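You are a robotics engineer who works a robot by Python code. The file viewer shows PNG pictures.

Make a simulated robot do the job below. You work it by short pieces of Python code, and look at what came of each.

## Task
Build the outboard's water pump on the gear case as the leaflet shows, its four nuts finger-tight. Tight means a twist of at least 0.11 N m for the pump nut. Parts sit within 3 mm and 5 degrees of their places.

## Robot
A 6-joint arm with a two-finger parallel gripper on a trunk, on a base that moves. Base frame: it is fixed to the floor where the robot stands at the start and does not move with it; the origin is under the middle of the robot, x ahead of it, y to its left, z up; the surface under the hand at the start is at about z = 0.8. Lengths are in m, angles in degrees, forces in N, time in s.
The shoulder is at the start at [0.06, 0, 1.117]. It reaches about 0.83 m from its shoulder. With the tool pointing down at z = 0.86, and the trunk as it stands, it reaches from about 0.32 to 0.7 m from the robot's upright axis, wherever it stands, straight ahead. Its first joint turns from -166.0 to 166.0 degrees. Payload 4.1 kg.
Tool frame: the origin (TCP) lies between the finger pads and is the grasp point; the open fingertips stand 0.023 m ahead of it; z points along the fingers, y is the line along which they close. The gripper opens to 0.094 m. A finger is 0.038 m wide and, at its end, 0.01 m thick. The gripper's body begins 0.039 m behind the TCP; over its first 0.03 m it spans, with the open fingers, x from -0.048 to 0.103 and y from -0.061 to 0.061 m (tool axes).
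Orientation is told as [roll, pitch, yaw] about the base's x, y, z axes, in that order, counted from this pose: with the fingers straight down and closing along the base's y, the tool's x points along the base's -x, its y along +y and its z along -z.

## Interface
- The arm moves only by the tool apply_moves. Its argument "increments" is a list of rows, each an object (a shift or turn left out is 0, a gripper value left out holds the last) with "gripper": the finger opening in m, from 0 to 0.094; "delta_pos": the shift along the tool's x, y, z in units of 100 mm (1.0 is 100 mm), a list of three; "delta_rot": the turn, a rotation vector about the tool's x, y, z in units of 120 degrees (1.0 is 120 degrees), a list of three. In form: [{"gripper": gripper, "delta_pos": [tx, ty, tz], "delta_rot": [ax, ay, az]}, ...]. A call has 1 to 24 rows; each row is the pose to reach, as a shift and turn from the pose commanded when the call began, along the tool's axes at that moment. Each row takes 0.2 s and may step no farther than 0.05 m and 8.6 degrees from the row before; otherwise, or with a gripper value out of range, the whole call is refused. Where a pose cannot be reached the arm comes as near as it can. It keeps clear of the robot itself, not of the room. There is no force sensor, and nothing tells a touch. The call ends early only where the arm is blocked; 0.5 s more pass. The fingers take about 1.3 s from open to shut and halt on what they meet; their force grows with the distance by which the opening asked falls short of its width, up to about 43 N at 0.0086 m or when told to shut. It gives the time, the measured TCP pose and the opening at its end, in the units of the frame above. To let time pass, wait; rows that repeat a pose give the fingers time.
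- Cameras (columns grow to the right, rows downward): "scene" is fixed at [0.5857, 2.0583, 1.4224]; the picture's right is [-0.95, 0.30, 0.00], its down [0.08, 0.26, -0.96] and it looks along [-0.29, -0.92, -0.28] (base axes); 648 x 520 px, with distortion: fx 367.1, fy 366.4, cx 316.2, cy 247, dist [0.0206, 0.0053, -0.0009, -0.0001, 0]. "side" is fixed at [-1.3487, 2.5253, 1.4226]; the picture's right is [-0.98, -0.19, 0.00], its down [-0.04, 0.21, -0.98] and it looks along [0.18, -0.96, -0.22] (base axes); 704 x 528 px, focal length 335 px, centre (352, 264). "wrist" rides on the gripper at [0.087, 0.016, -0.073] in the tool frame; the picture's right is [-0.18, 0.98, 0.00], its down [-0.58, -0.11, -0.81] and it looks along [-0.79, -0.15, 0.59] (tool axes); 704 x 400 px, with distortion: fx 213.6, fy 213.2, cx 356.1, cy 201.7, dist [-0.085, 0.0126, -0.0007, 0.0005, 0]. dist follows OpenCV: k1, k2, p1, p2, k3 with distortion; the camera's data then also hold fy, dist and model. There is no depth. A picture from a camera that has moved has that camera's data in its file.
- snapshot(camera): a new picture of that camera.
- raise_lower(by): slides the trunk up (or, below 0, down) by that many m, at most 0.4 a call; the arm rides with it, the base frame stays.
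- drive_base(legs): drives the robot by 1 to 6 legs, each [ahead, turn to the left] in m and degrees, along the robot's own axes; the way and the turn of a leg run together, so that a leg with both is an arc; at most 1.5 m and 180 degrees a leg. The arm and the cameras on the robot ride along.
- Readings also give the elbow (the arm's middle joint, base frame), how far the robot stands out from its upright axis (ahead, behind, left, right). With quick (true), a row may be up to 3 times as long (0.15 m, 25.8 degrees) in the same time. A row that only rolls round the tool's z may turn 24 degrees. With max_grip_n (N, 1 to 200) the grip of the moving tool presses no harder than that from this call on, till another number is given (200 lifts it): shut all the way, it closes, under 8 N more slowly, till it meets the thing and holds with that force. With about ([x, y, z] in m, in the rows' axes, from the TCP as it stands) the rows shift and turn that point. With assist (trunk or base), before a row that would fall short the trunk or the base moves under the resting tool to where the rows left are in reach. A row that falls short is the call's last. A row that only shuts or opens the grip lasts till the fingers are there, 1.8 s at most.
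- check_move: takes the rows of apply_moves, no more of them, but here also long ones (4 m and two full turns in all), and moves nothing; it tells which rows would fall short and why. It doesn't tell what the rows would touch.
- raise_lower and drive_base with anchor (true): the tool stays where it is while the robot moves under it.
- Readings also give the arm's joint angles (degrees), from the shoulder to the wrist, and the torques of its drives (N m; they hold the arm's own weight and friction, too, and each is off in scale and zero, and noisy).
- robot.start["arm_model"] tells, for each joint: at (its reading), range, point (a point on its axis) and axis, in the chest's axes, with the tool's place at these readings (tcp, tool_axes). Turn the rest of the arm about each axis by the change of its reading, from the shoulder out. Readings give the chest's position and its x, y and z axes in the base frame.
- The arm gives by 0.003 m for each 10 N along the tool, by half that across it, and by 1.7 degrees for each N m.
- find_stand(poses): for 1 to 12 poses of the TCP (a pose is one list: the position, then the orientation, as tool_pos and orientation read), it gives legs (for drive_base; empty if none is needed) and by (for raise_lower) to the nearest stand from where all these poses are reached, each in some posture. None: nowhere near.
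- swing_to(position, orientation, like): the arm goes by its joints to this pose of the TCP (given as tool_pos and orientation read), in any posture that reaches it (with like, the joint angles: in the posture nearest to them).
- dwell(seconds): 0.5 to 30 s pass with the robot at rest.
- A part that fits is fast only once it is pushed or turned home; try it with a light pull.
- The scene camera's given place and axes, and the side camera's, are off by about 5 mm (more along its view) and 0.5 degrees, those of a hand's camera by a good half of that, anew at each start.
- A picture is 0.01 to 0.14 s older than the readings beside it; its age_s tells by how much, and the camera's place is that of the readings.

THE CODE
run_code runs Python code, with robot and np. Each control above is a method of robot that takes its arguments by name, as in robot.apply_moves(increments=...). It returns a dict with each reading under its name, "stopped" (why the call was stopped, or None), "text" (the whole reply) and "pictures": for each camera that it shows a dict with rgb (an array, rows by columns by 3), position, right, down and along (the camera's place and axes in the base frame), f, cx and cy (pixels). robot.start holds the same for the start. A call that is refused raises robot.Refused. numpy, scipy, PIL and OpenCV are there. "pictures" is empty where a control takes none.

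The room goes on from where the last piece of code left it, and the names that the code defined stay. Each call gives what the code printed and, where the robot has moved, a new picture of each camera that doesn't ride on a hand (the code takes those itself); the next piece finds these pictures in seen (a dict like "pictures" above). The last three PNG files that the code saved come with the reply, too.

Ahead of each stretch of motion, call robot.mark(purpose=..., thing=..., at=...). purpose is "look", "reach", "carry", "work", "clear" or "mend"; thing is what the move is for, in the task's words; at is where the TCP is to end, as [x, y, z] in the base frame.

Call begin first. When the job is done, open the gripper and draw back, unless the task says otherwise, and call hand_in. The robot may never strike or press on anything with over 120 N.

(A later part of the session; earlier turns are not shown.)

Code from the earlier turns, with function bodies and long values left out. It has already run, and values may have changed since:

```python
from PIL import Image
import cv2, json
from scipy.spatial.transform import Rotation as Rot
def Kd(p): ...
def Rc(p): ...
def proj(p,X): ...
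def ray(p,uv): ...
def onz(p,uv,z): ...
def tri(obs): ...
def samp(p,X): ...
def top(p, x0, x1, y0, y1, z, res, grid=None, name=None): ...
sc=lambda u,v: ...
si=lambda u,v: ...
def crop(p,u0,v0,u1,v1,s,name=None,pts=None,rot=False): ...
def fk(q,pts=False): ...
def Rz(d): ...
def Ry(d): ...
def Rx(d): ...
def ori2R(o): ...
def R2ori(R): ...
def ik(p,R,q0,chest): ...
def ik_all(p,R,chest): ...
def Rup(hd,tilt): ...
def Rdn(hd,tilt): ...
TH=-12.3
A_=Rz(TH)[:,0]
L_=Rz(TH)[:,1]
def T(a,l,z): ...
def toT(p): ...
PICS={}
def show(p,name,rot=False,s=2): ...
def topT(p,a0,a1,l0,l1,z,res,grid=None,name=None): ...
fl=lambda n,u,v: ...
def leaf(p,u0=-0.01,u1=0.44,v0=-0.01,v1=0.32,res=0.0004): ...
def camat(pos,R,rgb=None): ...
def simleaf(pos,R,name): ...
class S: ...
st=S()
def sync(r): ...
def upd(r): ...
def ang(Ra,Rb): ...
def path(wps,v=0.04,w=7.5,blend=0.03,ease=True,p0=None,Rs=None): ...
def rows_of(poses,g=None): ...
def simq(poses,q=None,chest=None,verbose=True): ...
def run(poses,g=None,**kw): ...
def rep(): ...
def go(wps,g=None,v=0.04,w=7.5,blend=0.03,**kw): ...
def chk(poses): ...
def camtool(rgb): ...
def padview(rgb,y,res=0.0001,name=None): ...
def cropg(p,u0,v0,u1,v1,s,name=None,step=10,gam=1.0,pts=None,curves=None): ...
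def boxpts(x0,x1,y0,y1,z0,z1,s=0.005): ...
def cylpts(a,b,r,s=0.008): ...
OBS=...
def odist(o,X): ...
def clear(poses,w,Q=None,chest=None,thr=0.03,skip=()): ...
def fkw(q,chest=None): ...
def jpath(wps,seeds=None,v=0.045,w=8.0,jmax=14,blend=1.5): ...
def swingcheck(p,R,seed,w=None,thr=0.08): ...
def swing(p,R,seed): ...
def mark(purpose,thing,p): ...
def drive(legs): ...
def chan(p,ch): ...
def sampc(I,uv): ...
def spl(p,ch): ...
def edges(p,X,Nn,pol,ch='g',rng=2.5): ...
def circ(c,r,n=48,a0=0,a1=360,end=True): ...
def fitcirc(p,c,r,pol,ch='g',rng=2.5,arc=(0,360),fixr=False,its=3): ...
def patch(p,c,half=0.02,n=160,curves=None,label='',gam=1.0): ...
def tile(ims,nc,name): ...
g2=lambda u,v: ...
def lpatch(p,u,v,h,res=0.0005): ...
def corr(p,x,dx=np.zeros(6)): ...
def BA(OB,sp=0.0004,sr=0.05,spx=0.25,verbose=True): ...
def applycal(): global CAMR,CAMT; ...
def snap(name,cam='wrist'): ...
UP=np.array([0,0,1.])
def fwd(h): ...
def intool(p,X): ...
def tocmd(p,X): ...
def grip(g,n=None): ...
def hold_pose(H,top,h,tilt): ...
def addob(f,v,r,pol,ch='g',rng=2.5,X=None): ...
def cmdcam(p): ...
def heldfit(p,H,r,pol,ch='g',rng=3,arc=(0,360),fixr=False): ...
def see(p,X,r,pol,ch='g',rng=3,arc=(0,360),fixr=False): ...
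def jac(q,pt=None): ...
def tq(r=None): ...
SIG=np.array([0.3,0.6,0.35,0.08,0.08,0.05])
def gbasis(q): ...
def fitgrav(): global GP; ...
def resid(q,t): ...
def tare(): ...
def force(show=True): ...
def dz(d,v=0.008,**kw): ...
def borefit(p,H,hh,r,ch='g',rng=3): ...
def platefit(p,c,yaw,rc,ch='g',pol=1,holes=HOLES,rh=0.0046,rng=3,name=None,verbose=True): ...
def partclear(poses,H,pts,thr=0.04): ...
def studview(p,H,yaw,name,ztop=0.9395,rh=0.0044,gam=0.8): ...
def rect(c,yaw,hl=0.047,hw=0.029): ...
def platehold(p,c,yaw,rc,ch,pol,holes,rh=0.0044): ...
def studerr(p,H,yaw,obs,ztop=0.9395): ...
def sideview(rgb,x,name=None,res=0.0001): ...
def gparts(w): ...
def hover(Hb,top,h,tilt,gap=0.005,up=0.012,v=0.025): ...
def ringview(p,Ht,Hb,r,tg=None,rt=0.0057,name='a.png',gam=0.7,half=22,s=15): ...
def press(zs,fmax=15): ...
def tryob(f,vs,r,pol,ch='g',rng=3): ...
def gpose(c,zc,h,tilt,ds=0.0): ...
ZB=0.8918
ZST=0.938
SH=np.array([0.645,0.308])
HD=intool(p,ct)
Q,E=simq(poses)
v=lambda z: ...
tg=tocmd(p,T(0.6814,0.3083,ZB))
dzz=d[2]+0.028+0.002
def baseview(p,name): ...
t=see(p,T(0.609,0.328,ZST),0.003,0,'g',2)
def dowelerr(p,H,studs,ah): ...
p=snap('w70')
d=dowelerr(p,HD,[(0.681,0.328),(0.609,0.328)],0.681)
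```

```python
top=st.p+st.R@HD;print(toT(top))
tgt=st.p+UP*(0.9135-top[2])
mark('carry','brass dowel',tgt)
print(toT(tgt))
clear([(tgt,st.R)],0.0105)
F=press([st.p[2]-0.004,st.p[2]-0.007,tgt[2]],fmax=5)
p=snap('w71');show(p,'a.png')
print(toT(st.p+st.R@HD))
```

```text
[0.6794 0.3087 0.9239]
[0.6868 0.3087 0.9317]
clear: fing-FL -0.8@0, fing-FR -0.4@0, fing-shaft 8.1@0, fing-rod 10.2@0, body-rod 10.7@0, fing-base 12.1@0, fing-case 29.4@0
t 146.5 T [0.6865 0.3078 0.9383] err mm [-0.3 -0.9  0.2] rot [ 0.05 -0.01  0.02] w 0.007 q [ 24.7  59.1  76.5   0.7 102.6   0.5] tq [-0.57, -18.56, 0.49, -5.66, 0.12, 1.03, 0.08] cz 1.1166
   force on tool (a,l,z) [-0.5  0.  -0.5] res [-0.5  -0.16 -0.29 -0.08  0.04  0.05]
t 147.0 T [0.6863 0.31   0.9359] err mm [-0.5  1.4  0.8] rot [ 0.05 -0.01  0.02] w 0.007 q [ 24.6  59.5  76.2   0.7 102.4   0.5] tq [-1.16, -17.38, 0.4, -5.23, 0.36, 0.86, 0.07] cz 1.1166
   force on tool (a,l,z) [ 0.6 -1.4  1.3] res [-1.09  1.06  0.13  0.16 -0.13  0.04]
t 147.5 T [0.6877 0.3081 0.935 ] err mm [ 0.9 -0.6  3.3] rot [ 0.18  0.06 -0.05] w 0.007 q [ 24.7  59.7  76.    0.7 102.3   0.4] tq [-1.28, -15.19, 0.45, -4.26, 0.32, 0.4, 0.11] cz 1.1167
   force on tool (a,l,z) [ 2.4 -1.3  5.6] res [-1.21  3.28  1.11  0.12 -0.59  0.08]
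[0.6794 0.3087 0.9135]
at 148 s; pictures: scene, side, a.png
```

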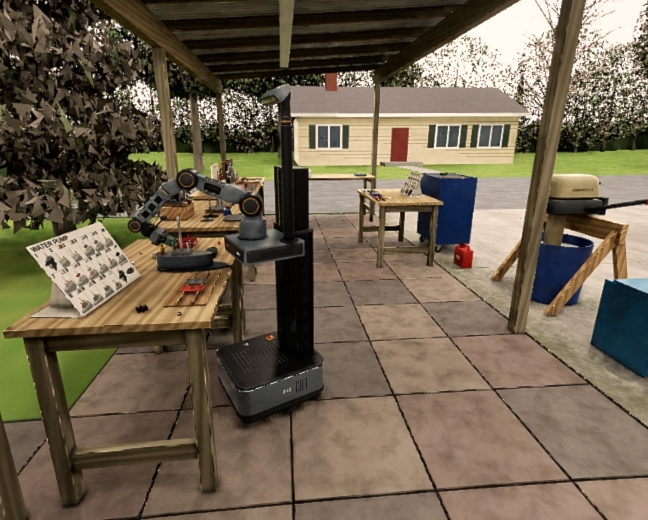

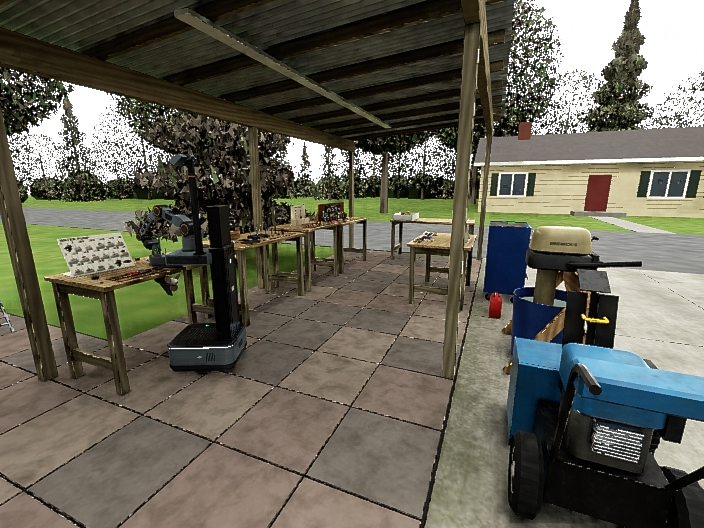

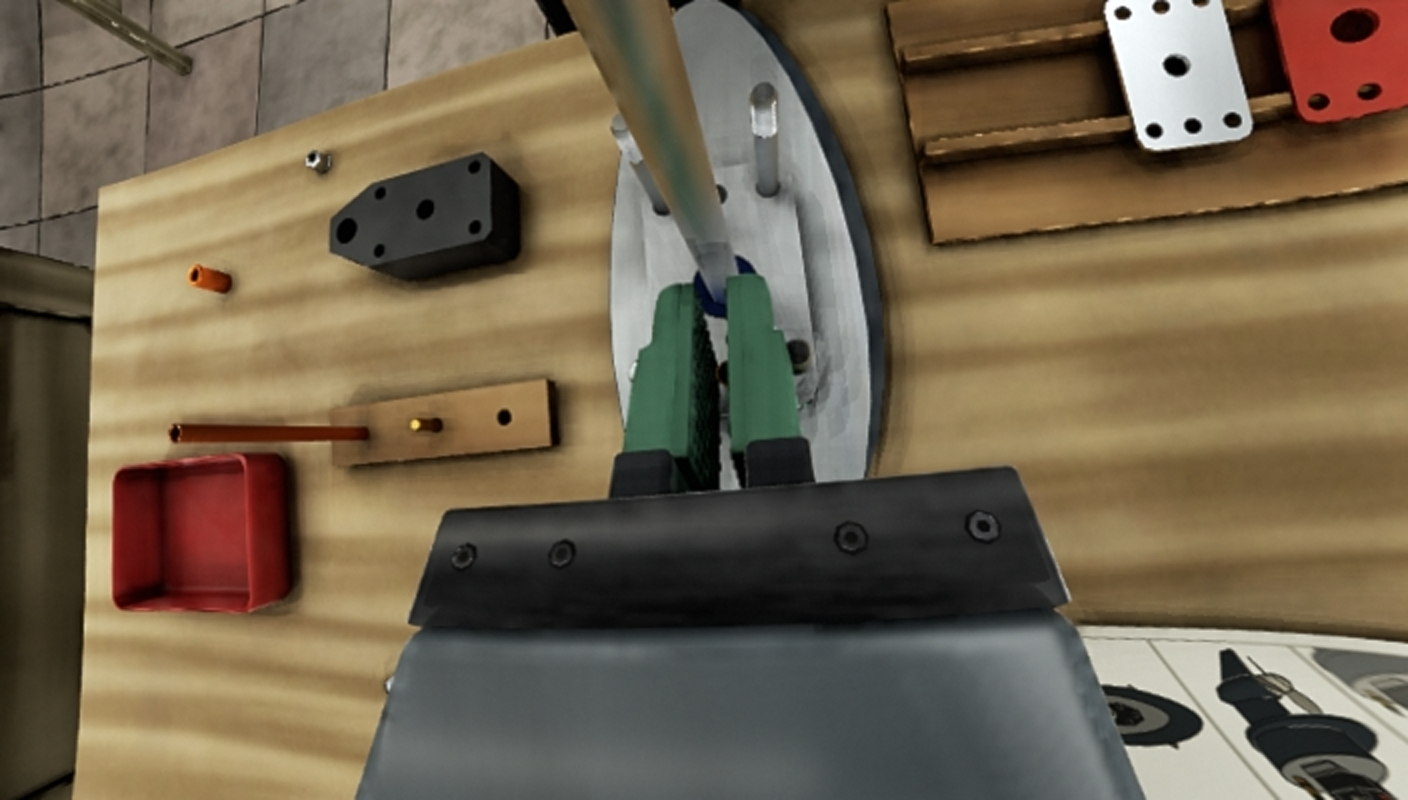

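```python
p=PICS['w71']
cropg(p,300,120,430,230,9,'a.png',gam=0.6)
cropg(PICS['w70'],300,120,430,230,9,'b.png',gam=0.6)
for z in [0.938,0.936,0.935,0.934,0.933,0.932]:
    pz=st.p.copy();pz[2]=z;print(z);clear([(pz,st.R)],0.008,thr=0.005)
```

```text
0.938
clear: fing-FL 0.6@0, fing-FR 2.0@0
0.936
clear: fing-FL 0.6@0, fing-FR 1.3@0
0.935
clear: fing-FL 0.5@0, fing-FR 1.1@0
0.934
clear: fing-FL 0.2@0, fing-FR 0.4@0
0.933
clear: fing-FL -0.5@0, fing-FR 0.3@0
0.932
clear: fing-FL -0.5@0, fing-FR -0.1@0
at 148 s; pictures: a.png, b.png
```

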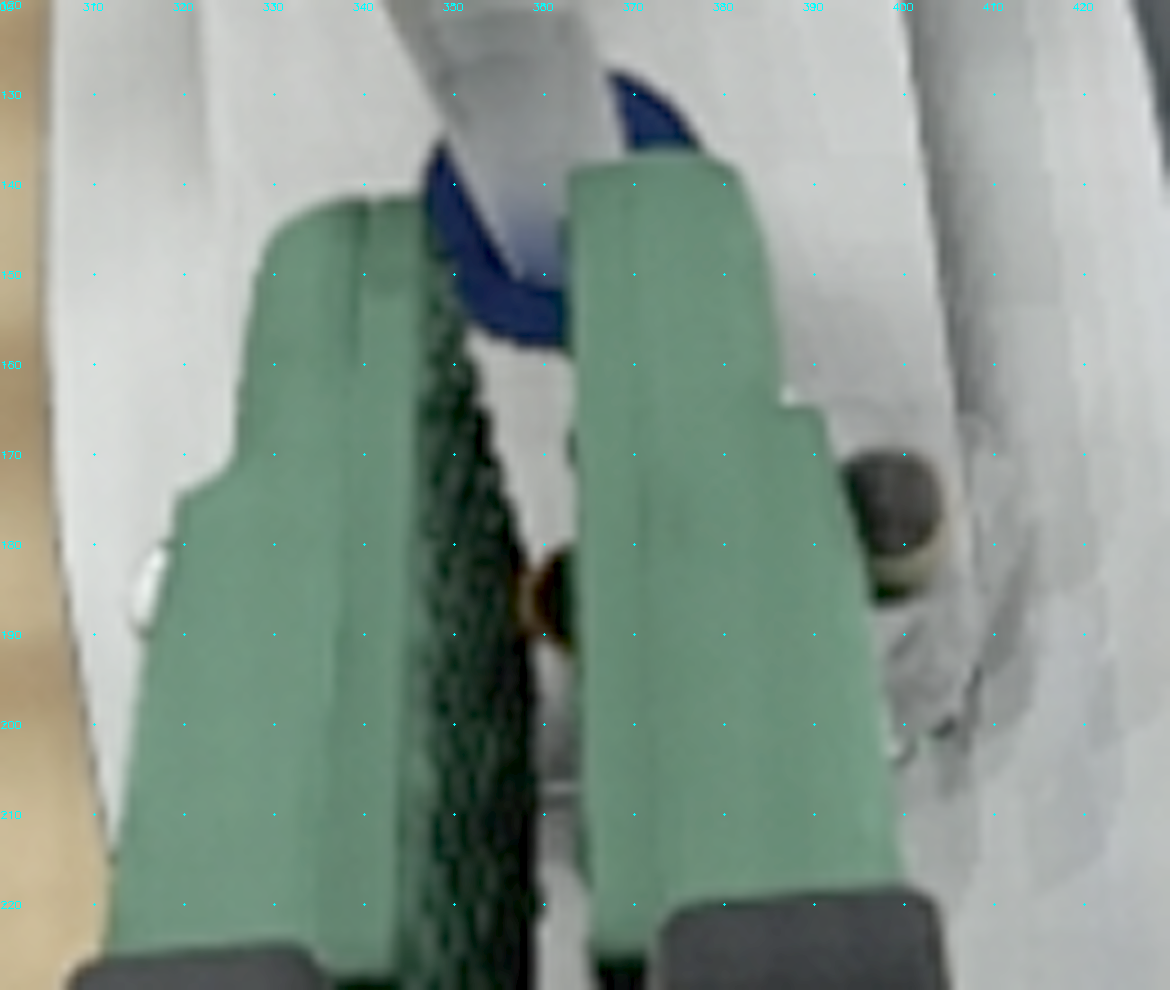

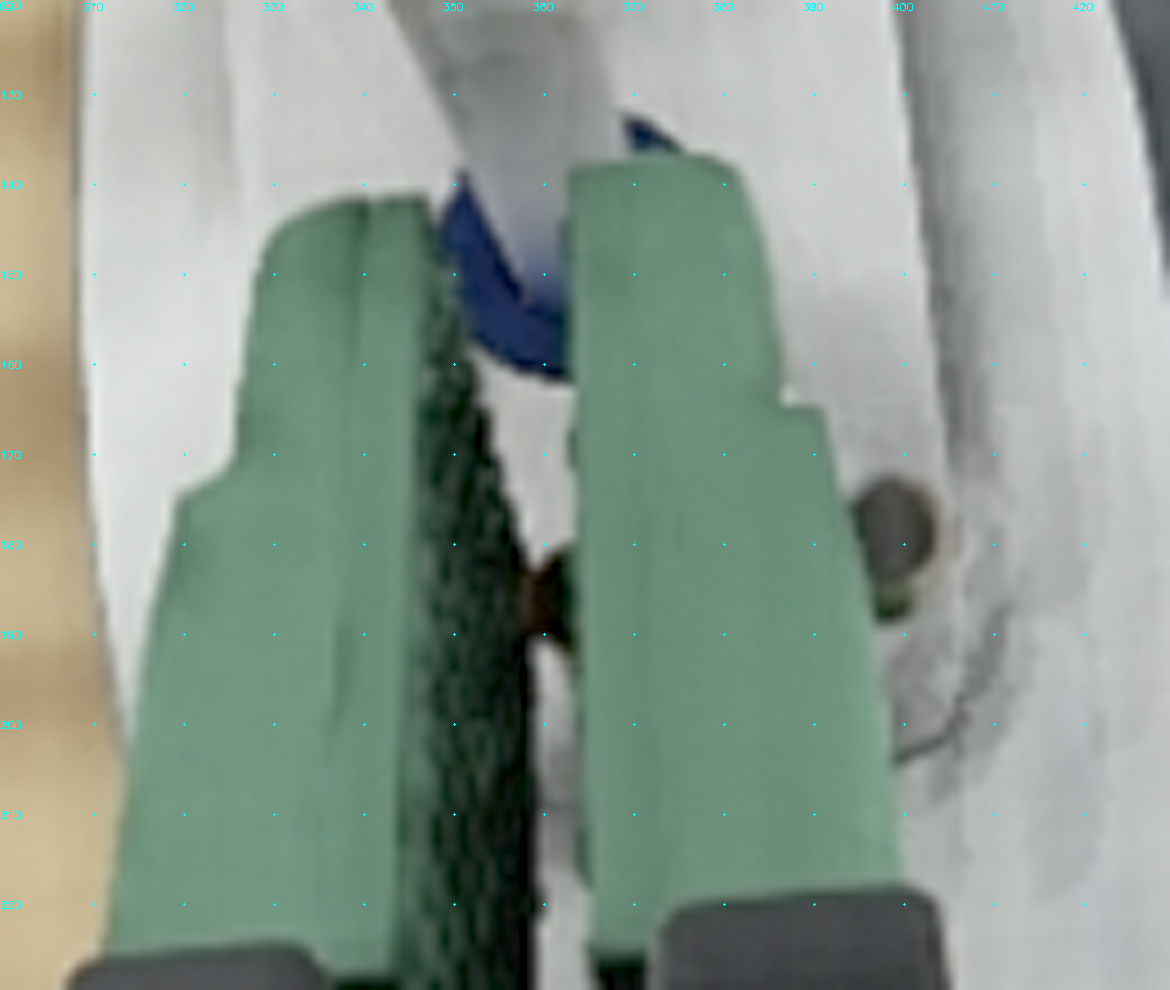

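```python
p=PICS['w71']
for nm in ['w70','w71']:
    q=PICS[nm]
    for a,l in [(0.681,0.328),(0.609,0.328)]:
        c,rr,e,n=fitcirc(q,T(a,l,ZST),0.003,0,'g',2.5)
        print(nm,toT(c),round(rr*1000,2),round(e,2),n,'tool',(q['mR'].T@(c-q['mp'])*1000).round(1))
print(toT(p['position']),toT(p['mp']))
cropg(p,200,190,280,230,14,'a.png',gam=0.45,curves=[circ(T(0.6746,0.168,0.811),0.0043)[0],circ(T(0.6746,0.168,0.799),0.0043)[0]])
cropg(p,200,190,280,230,14,'b.png',gam=0.45)
print([ (k,toT(v['position']).round(3)) for k,v in list(PICS.items())[-10:]])
for i in range(4):
    r=robot.snapshot(camera='wrist');print([k for k in r.keys()] if i==0 else '', r.get('torques') or [v for k,v in r.items() if 'torq' in k])
```

```text
w70 [0.6798 0.3295 0.938 ] 2.91 0.32 37 tool [ 0.  20.1  8.2]
w70 [0.6088 0.3289 0.938 ] 3.81 0.34 37 tool [37.7 19.5 68.4]
w71 [0.6803 0.3282 0.938 ] 2.97 0.47 48 tool [ 6.4 20.1  4.7]
w71 [0.6078 0.3279 0.938 ] 3.99 0.42 47 tool [44.7 19.8 66.3]
[0.7001 0.3212 1.0457] [0.6877 0.3081 0.935 ]
[('w62', array([0.659, 0.269, 1.03 ])), ('w63', array([0.659, 0.27 , 1.027])), ('w64', array([0.659, 0.231, 1.076])), ('w65', array([0.694, 0.171, 0.985])), ('w66', array([0.695, 0.172, 0.955])), ('w67', array([0.695, 0.172, 0.955])), ('w68', array([0.701, 0.321, 1.083])), ('w69', array([0.702, 0.324, 1.051])), ('w70', array([0.699, 0.323, 1.051])), ('w71', array([0.7  , 0.321, 1.046]))]
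['stopped', 'text', 'taken', 'pictures'] []
 []
 []
 []
at 148 s; pictures: a.png, b.png
```

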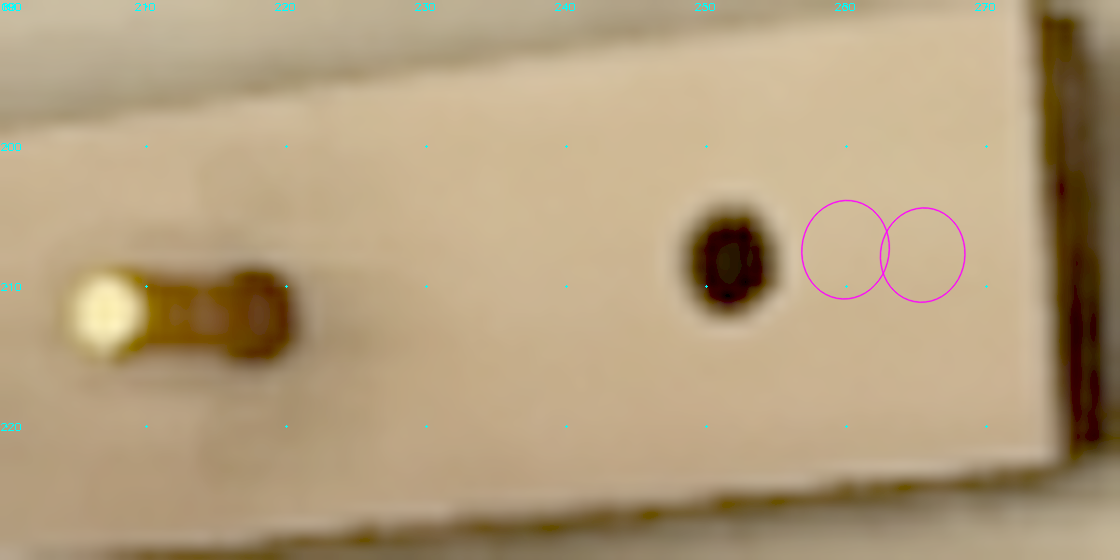

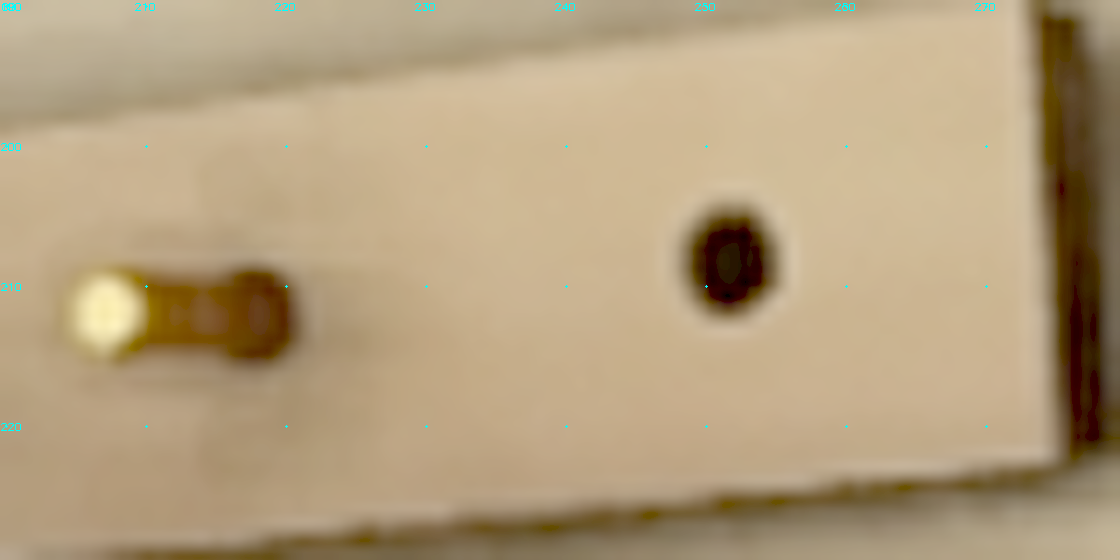

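```python
def ray(p,uv):
    X=onz(p,uv,0.0);d=X-p['position'];return p['position'],d/np.linalg.norm(d)
def ontool(p,uv,ax,val):
    o,d=ray(p,uv);o=p['mR'].T@(o-p['mp']);d=p['mR'].T@d
    return o+d*(val-o[ax])/d[ax]
p=PICS['w71']
for uv in [(386.5,165),(391,165),(363,138.5),(381,137),(326,171),(319.5,174.5),(346,141.5),(400,218),(386,160)]:
    try: print(uv,(ontool(p,uv,0,0.019)*1000).round(1))
    except Exception as e: print(e);break
print(SIG, tq())
```

```text
maximum recursion depth exceeded
[0.3  0.6  0.35 0.08 0.08 0.05] [ -1.28 -15.19  -4.26   0.32   0.4    0.11]
at 148 s; pictures: none, as the robot has not moved
```

```python
def ray(p,uv):
    uv=np.asarray(uv,float);sh=uv.shape[:-1];K,d=Kd(p)
    xy=cv2.undistortPointsIter(uv.reshape(-1,1,2),K,np.asarray(d,float),None,None,(cv2.TERM_CRITERIA_COUNT|cv2.TERM_CRITERIA_EPS,60,1e-9)).reshape(-1,2)
    v=np.c_[xy,np.ones(len(xy))]@Rc(p);v/=np.linalg.norm(v,axis=1,keepdims=True)
    return v.reshape(sh+(3,))
def ontool(p,uv,ax,val):
    o=p['mR'].T@(p['position']-p['mp']);d=p['mR'].T@ray(p,uv)
    return o+d*(val-o[ax])/d[ax]
p=PICS['w71']
print(proj(p,onz(p,(30,380),0.8)))
for uv in [(386.5,165),(391,165),(363,138.5),(381,137),(326,171),(319.5,174.5),(346,141.5),(400,218),(386,160)]:
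    print(uv,(ontool(p,uv,0,0.019)*1000).round(1))
```

```text
[ 30. 380.]
(386.5, 165) [19.  14.6  0.2]
(391, 165) [19.  16.5 -0.1]
(363, 138.5) [19.   4.4 21.6]
(381, 137) [19.  13.6 20.6]
(326, 171) [ 19.  -13.6   1.6]
(319.5, 174.5) [ 19.  -16.6  -0.1]
(346, 141.5) [19.  -4.6 21.3]
(400, 218) [ 19.   17.1 -27.9]
(386, 160) [19.  14.6  3.5]
at 148 s; pictures: none, as the robot has not moved
```

```python
L=T(0.9,0.63,0.93)
for k,v in PICS.items():
    if 'mp' in v and v['rgb'].shape[0]==400:
        uv=proj(v,L);d=np.linalg.norm(v['position']-L)
        if np.isfinite(uv).all() and 0<uv[0]<704 and 0<uv[1]<400 and d<0.42: print(k,uv.round(),round(d,3),toT(v['position']).round(2))
```

```text
w3 [515. 108.] 0.227 [0.73 0.52 1.03]
at 148 s; pictures: none, as the robot has not moved
```

```python
show(PICS['w3'],'a.png')
```

```text
at 148 s; pictures: a.png
```

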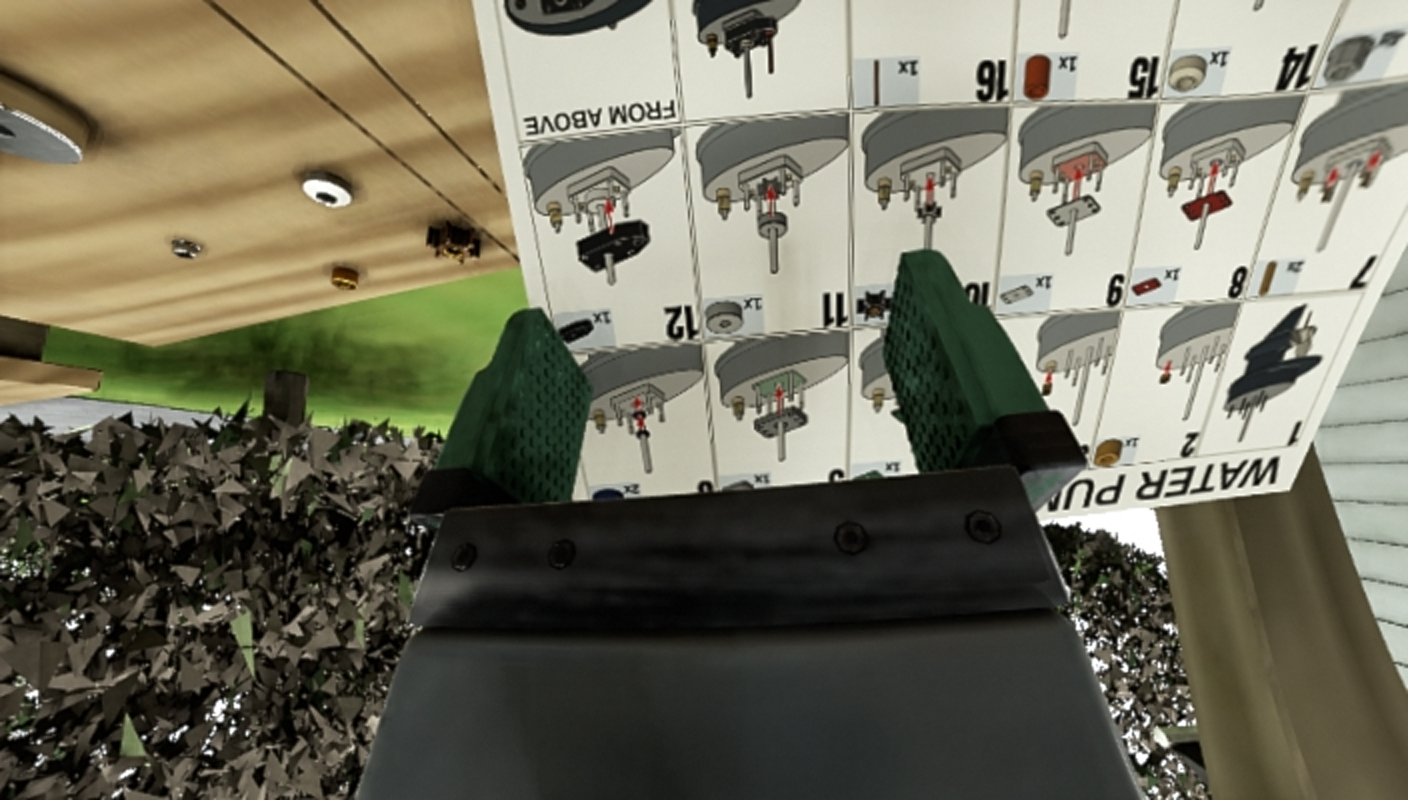

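```python
im=cropg(PICS['w3'],560,35,704,160,9,None,step=0)
Image.fromarray(im[::-1,::-1]).save('a.png')
im=cropg(PICS['w3'],420,35,580,160,8,None,step=0)
Image.fromarray(im[::-1,::-1]).save('b.png')
```

```text
at 148 s; pictures: a.png, b.png
```

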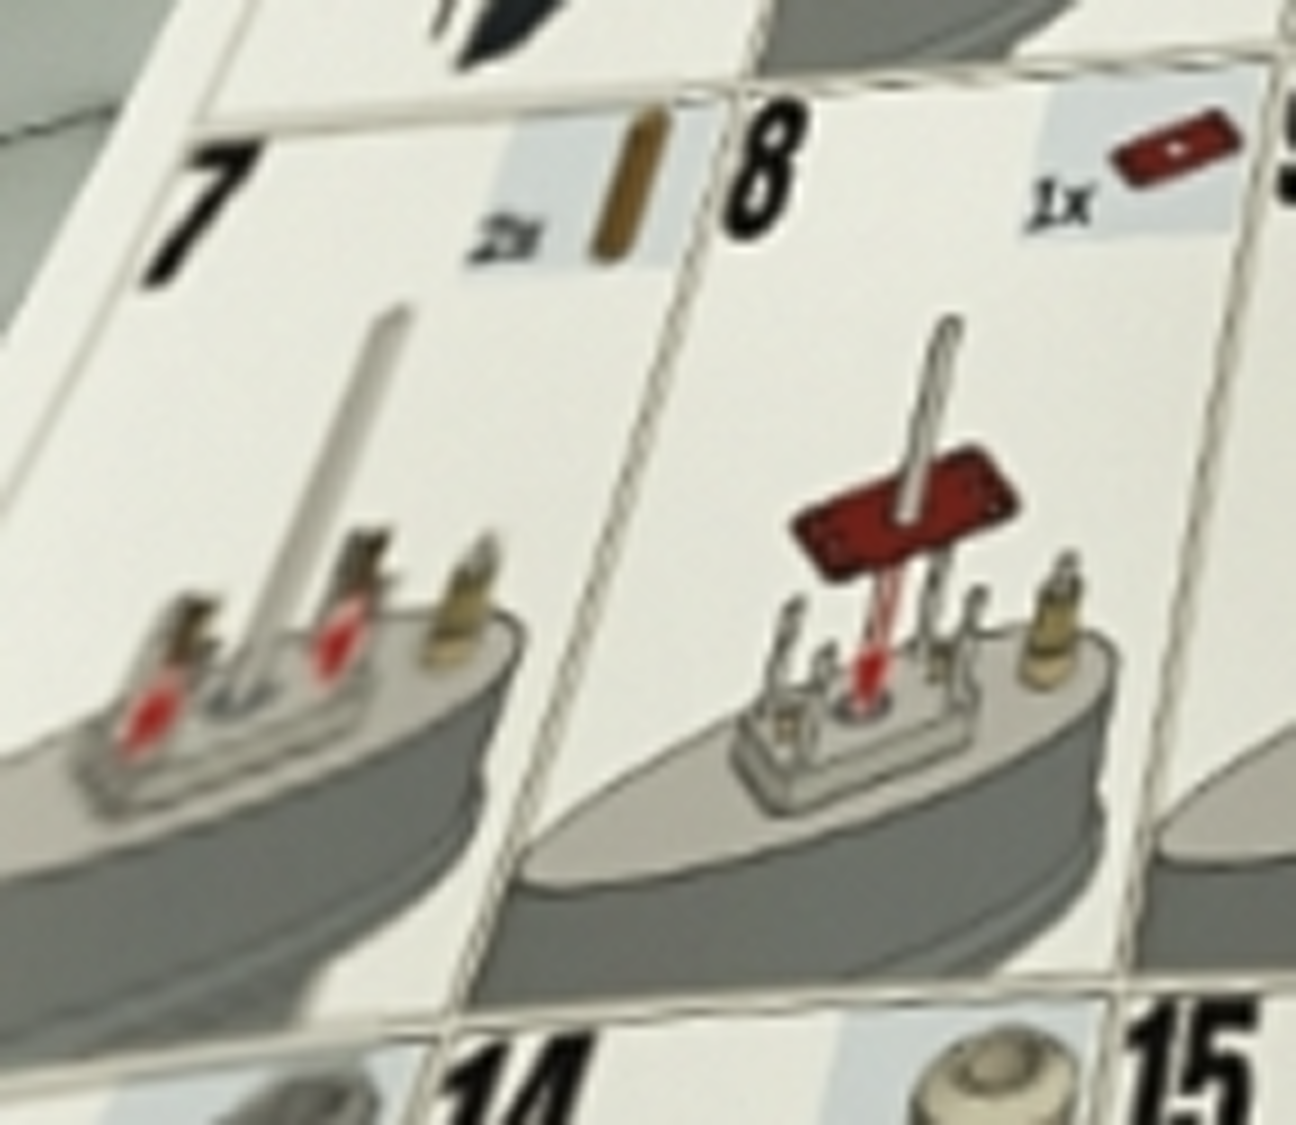

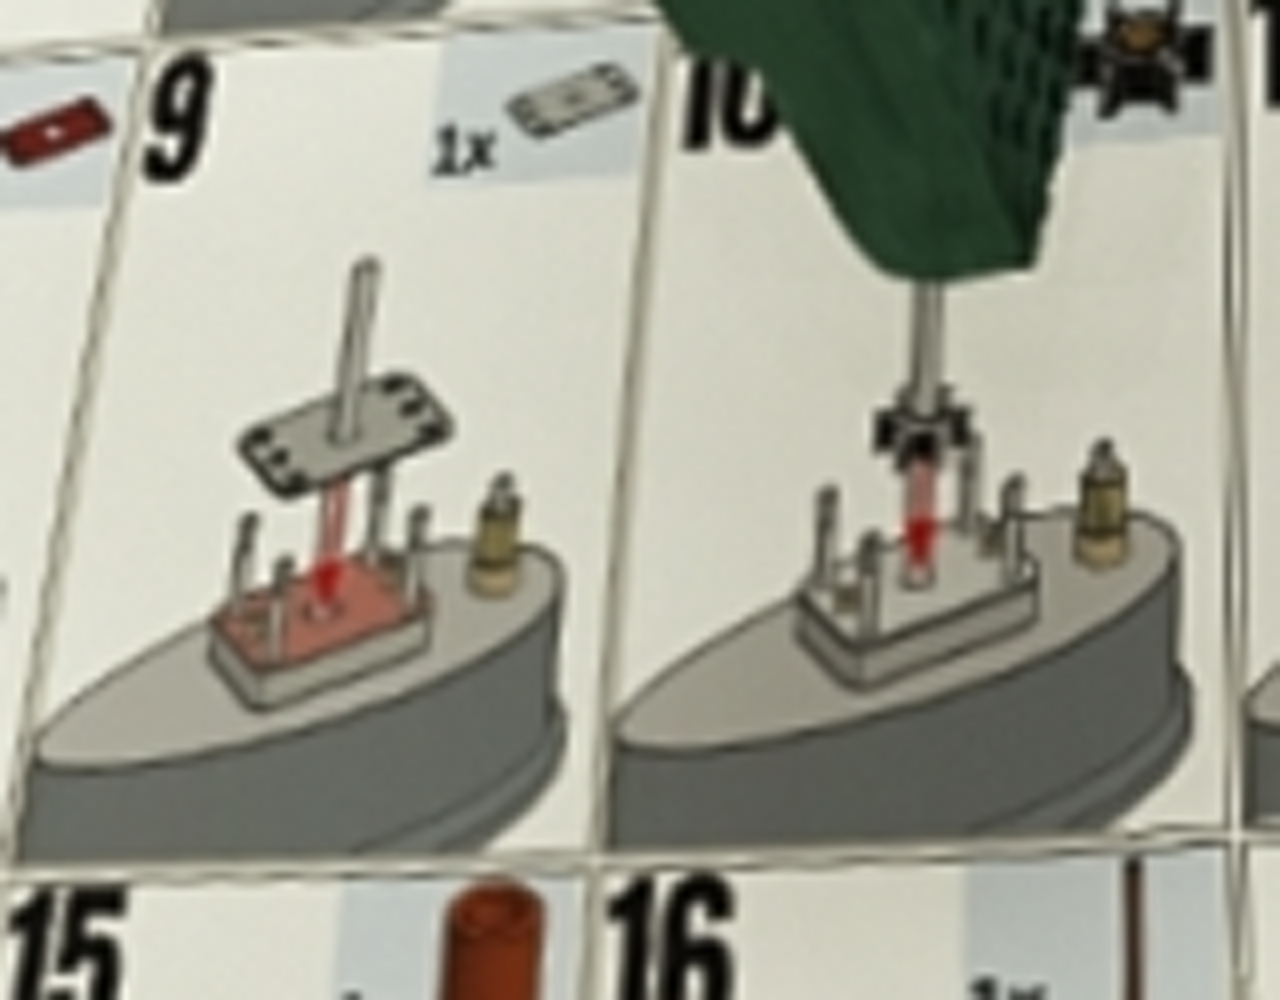

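```python
p=PICS['w3']
from scipy.optimize import least_squares
def un(x,y,u1,v1,s): return np.array([u1-(x+.5)/s-.5, v1-(y+.5)/s-.5])
# grid crossings
C={ (0,0):un(205,130,704,160,9),(1,0):un(735,92,704,160,9),(2,0):un(1280,55,704,160,9),(1,1):un(447,1033,704,160,9),(2,1):un(1125,985,704,160,9),(3,0):un(665,0,580,160,8),(3,1):un(600,862,580,160,8),(4,1):un(1240,830,580,160,8)}
del C[(3,0)]
def mdl(x):
    R=Rot.from_rotvec(x[:3]).as_matrix();return x[3:6],R[:,0]*0.07,R[:,1]*x[6]
ex=-L_;ey=-UP*0.85-A_*0.5;ey/=np.linalg.norm(ey);R0_=np.c_[ex,ey,np.cross(ex,ey)]
x0=np.r_[Rot.from_matrix(R0_).as_rotvec(),T(0.93,0.85,0.98),0.08]
def res(x):
    o,a,b=mdl(x);return np.concatenate([proj(p,o+a*i+b*j)-uv for (i,j),uv in C.items()])
s=least_squares(res,x0);print(s.fun.round(1),s.x[6]);o,a,b=mdl(s.x);print(toT(o),toT(a),toT(b))
ua=a/np.linalg.norm(a);ub=b/np.linalg.norm(b)
X,Y=np.meshgrid(np.arange(0.03,0.08,0.00005),np.arange(-0.005,0.03,0.00005))
uv=proj(p,o+X[...,None]*ua+Y[...,None]*ub).astype(np.float32)
Image.fromarray(cv2.remap(p['rgb'],uv[...,0],uv[...,1],cv2.INTER_CUBIC)).save('a.png')
X,Y=np.meshgrid(np.arange(0.0,0.42,0.0003),np.arange(-0.005,0.13,0.0003))
uv=proj(p,o+X[...,None]*ua+Y[...,None]*ub).astype(np.float32)
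Image.fromarray(cv2.remap(p['rgb'],uv[...,0],uv[...,1],cv2.INTER_CUBIC)).save('b.png')
```

```text
[ 1.  -0.9 -1.3  0.2 -0.3  0.7 -0.6  0.4  0.6 -0.3  0.5  0.  -0.1 -0.3] 0.09157769318695187
[0.9626 0.8321 0.9597] [-0.0089 -0.0694  0.0006] [-0.0457  0.0052 -0.0792]
at 148 s; pictures: a.png, b.png
```

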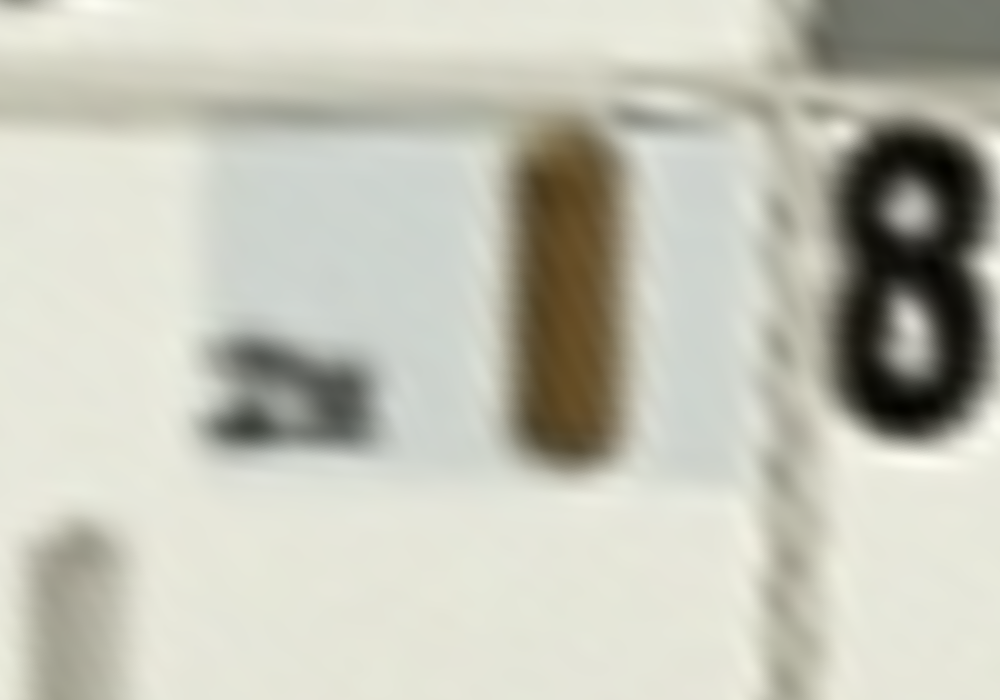

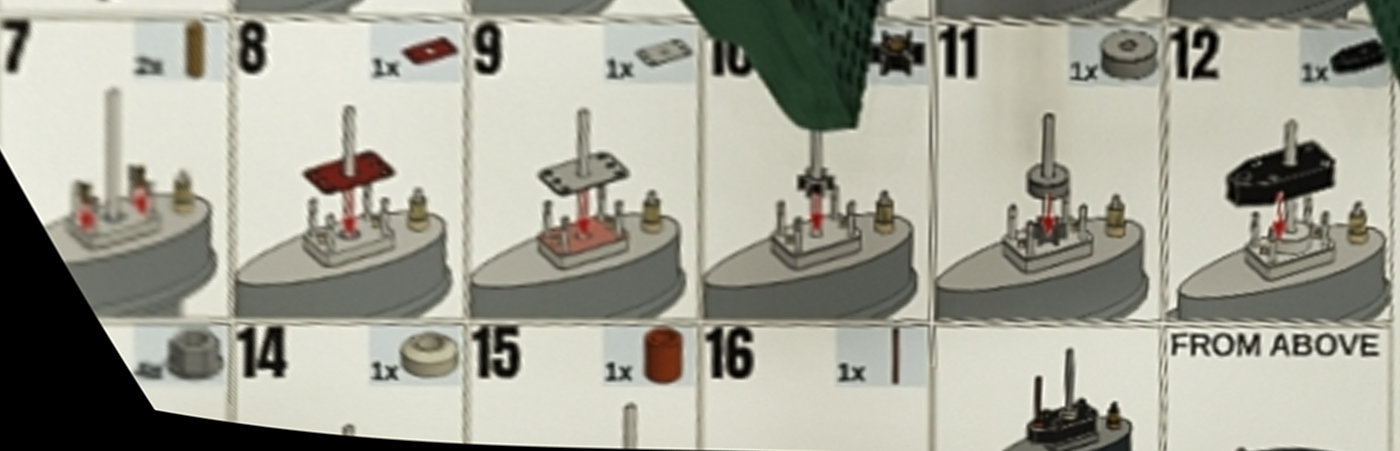

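```python
pz=st.p.copy();pz[2]=0.9355
mark('clear','brass dowel',pz)
run([(pz,st.R)]*3,g=[0.0,0.0105,0.0105]);force()
p=snap('w72');cropg(p,300,120,430,230,9,'a.png',gam=0.6)
```

```text
t 148.2 T [0.6888 0.3085 0.9365] err mm [ 2.  -0.2  1. ] rot [ 0.23  0.05 -0.14] w 0.0106 q [ 24.7  59.4  76.2   0.8 102.5   0.4] tq [-0.7, -17.96, 0.47, -4.19, 0.15, 1.14, 0.12] cz 1.1165
   force on tool (a,l,z) [ 3.1 -0.2  0.8] res [-0.63  0.48  1.18 -0.05  0.15  0.09]
at 148 s; pictures: scene, side, a.png
```

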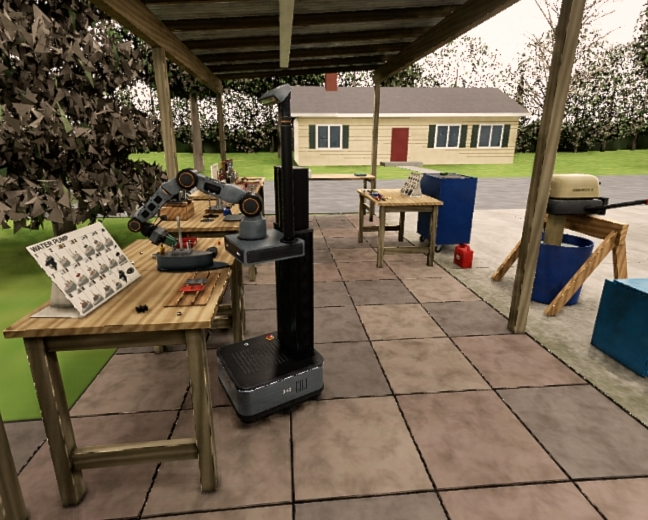

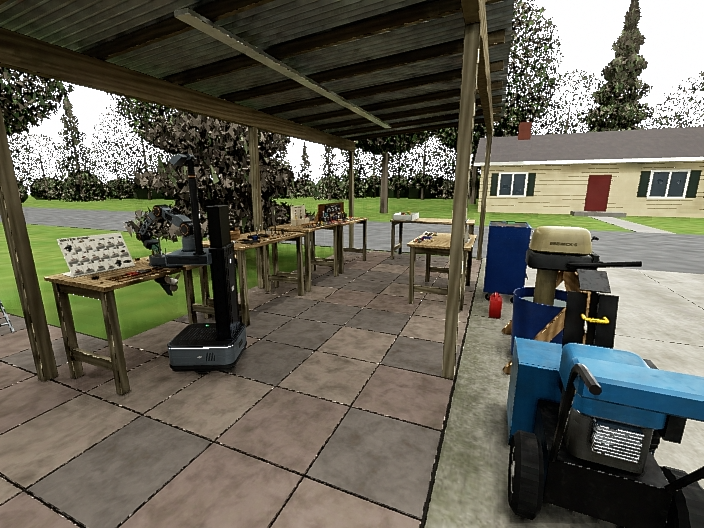

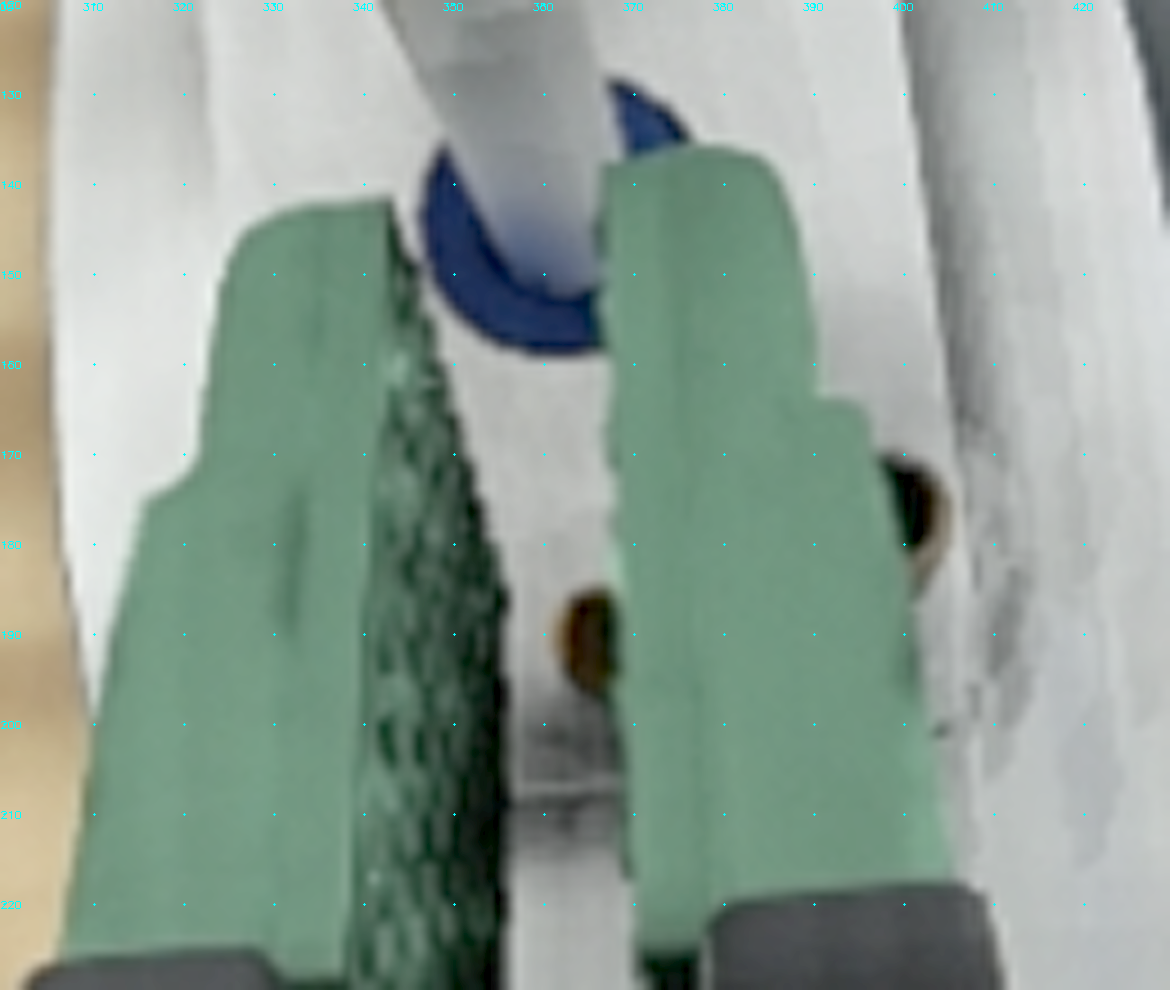

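```python
p=PICS['w72']
s,rr,e,n=fitcirc(p,T(0.681,0.328,ZST),0.003,0,'g',2.5,arc=(0,360));print(toT(s),rr,e,n)
for z in [0.9,0.902,0.904,0.906,0.91,0.915]:
    print(z,toT(onz(p,(366.3,190.6),z)), 'px r',4*213/1000/np.linalg.norm(onz(p,(366.3,190.6),z)-p['position']))
print(toT(onz(p,(400,175.5),ZST)),toT(onz(p,(361,143.5),ZB)))
cropg(p,345,165,410,215,16,'a.png',gam=0.6,curves=[circ(T(0.6815,0.308,0.904),0.004)[0],circ(T(0.6815,0.328,ZST),0.003)[0],circ(T(0.6815,0.308,ZB),0.0044)[0]])
print(OBS['tube'],OBS['d2'],OBS['hous'],OBS['case'])
```

```text
[  7.3108 -30.5151   0.938 ] 31.54972452407692 9.0 0
0.9 [0.681  0.3093 0.9   ] px r 5.731911217615524
0.902 [0.6813 0.3095 0.902 ] px r 5.81108658323196
0.904 [0.6815 0.3097 0.904 ] px r 5.892479897354968
0.906 [0.6818 0.3099 0.906 ] px r 5.976185681368693
0.91 [0.6823 0.3103 0.91  ] px r 6.150940384402717
0.915 [0.683  0.3107 0.915 ] px r 6.384301332099033
[0.6802 0.3307 0.938 ] [0.644  0.3082 0.8918]
('c', 0.674, 0.0477, 0.005, 0.911) ('c', 0.6735, 0.1073, 0.004, 0.83) ('b', 0.505, 0.575, 0.04, 0.17, 0.835) ('e', 0.635, 0.308, 0.142, 0.056, 0.8745)
at 148 s; pictures: a.png
```

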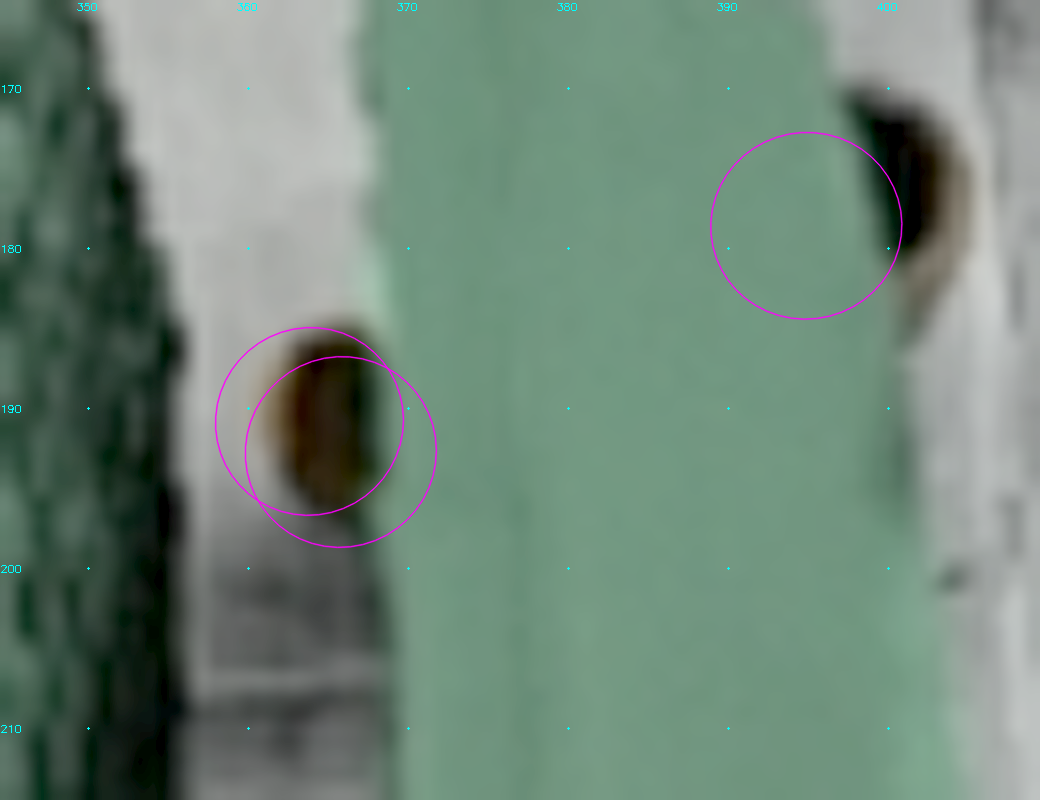

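```python
print(st.chest)
def chest_at(a,l,h,z=1.1166):
    off=Rz(-st.chest[1])@(st.chest[0]-np.array([*BASEXY,0]))
    return (T(a,l,0)+Rz(TH+h)@np.r_[off[:2],0]+UP*z,TH+h)
BASEXY=T(0.234,0.273,0)[:2]
cM=chest_at(0.115,0.17,0);print(cM)
D2=(0.6742,0.1078)
for h in [-25,-30,-35,-40]:
  for tl in [58,62]:
    pg,Rg=gpose(D2,0.8185,h,tl,-0.002)
    S=ik_all(pg,Rg,cM);print(h,tl,S)
    if S: clear([(pg,Rg)],0.02,[S[0]],cM,thr=0.03,skip=('d2',))
for tl in [55,58,62]:
    pg,Rg=gpose((0.609,0.308),0.910,0,tl,-0.002);S=ik_all(pg,Rg,cM);print(tl,toT(pg),S);clear([(pg,Rg)],0.008,[S[0]],cM)
```

```text
(array([0.2892, 0.2196, 1.1165]), np.float64(13.073204707247497))
(array([0.1519, 0.143 , 1.1166]), -12.3)
-25 58 [array([  -0.,   54.,  118., -152.,   51.,   -4.])]
clear: body-hous 6.3@0, fing-table 20.0@0, fing-tube 29.1@0
-25 62 [array([  -1.,   56.,  119., -153.,   57.,   -3.])]
clear: body-hous 0.0@0, fing-table 20.0@0, fing-tube 29.4@0
-30 58 [array([  -2.,   54.,  117., -144.,   51.,   -6.])]
clear: body-hous 6.5@0, fing-table 20.0@0, fing-tube 27.6@0
-30 62 [array([  -3.,   56.,  117., -145.,   57.,   -4.])]
clear: body-hous 0.6@0, fing-table 20.0@0, fing-tube 28.3@0
-35 58 [array([  -4.,   55.,  116., -136.,   51.,   -8.]), array([ -4.,  55., 115.,  44., -51., 172.])]
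clear: body-hous 7.1@0, fing-table 20.0@0, fing-tube 26.5@0, arm-case 27.3@0
-35 62 [array([  -5.,   57.,  116., -137.,   56.,   -6.])]
clear: body-hous 1.9@0, arm-case 19.1@0, fing-table 20.0@0, fing-tube 27.5@0
-40 58 [array([  -6.,   55.,  114., -128.,   51.,  -10.]), array([ -6.,  55., 114.,  52., -51., 170.])]
clear: body-hous 8.1@0, arm-case 19.9@0, fing-table 20.0@0, fing-tube 25.7@0, body-case 29.7@0
-40 62 [array([  -7.,   57.,  114., -129.,   56.,   -8.]), array([ -7.,  57., 114.,  51., -56., 172.])]
clear: body-hous 2.3@0, arm-case 6.9@0, fing-table 20.0@0, fing-tube 27.1@0, body-case 27.6@0
55 [0.6031 0.308  0.9388] [array([ -26.,   33.,  134., -149.,   43.,   -8.]), array([-26.,  33., 134.,  31., -43., 172.])]
clear: fing-NR 1.3@0, fing-NL 1.3@0, fing-shaft 7.8@0, fing-base 18.8@0, cam-shaft 25.3@0
58 [0.6016 0.308  0.9383] [array([ -26.,   34.,  135., -150.,   48.,   -7.])]
clear: fing-NR 1.3@0, fing-NL 1.3@0, fing-shaft 9.4@0, fing-base 18.7@0
62 [0.5996 0.308  0.9376] [array([ -27.,   36.,  136., -150.,   54.,   -5.])]
clear: fing-NR 1.3@0, fing-NL 1.3@0, fing-shaft 11.7@0, fing-base 18.7@0
at 148 s; pictures: none, as the robot has not moved
```

```python
OBS['d1']=('c',0.681,0.308,0.004,0.906)
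pg,Rg=gpose(D2,0.8185,-25,55,-0.002)
# high carrying posture (in M), then its pose at the present stand
ph=pg+UP*0.30+T(-0.03,0.02,0)
qh,e=ik(ph,Rg,np.array([0,20,100,-150,60,-5.]),cM);print(qh,e)
pL,RL=fkw(qh);print(toT(pL))
w1=(st.p+UP*0.035+A_*0.004,st.R);w2=(st.p+UP*0.11+A_*0.035,st.R);w3=(st.p+UP*0.19+A_*0.06,st.R)
P1=path([w1,w2],v=0.035,blend=0.01,ease=False)
sv=(st.p,st.R,st.q)
Q1,_=simq(P1)
st.p,st.R,st.q=w2[0],w2[1],Q1[-1]
P2=jpath([w3,(pL,RL)],[None,qh])
st.p,st.R,st.q=sv
PP=P1+P2;Q,E=simq(PP);clear(PP,0.0105,Q,thr=0.05)
print(np.array([toT(a) for a,b in PP]).round(3))
print(Q.round())
# drive
for (a,l,h) in [(0.234,0.273,41),(0.175,0.222,41),(0.115,0.17,41),(0.115,0.17,20),(0.115,0.17,10),(0.115,0.17,0)]:
    c=chest_at(a,l,h);clear([fkw(qh,c)],0.02,[qh],c,thr=0.1)
```

```text
[ -3.3851   1.1558 126.9419 -89.0393  22.9169 -73.8313] 0.00010763655934488795
[0.7243 0.4616 1.1472]
n 4 maxerr 11.6 maxstep [0. 2. 4. 0. 4. 0.] min [ 25.  51.  70.   1. 105.   1.] max [ 25.  56.  77.   1. 115.   1.] end [ 25.  51.  70.   1. 115.   1.]
Traceback (most recent call last):
  File "code103", line 12, in <module>
    P2=jpath([w3,(pL,RL)],[None,qh])
  File "code14", line 58, in jpath
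    if e>1: raise RuntimeError('ik wp %d %s %f'%(i,q,e))
            ^^^^^^^^^^^^^^^^^^^^^^^^^^^^^^^^^^^^^^^^^^^^
RuntimeError: ik wp 0 [ 24.7201  42.8778  72.1193   0.6855 115.       0.704 ] 60.202248
at 148 s; pictures: none, as the robot has not moved
```

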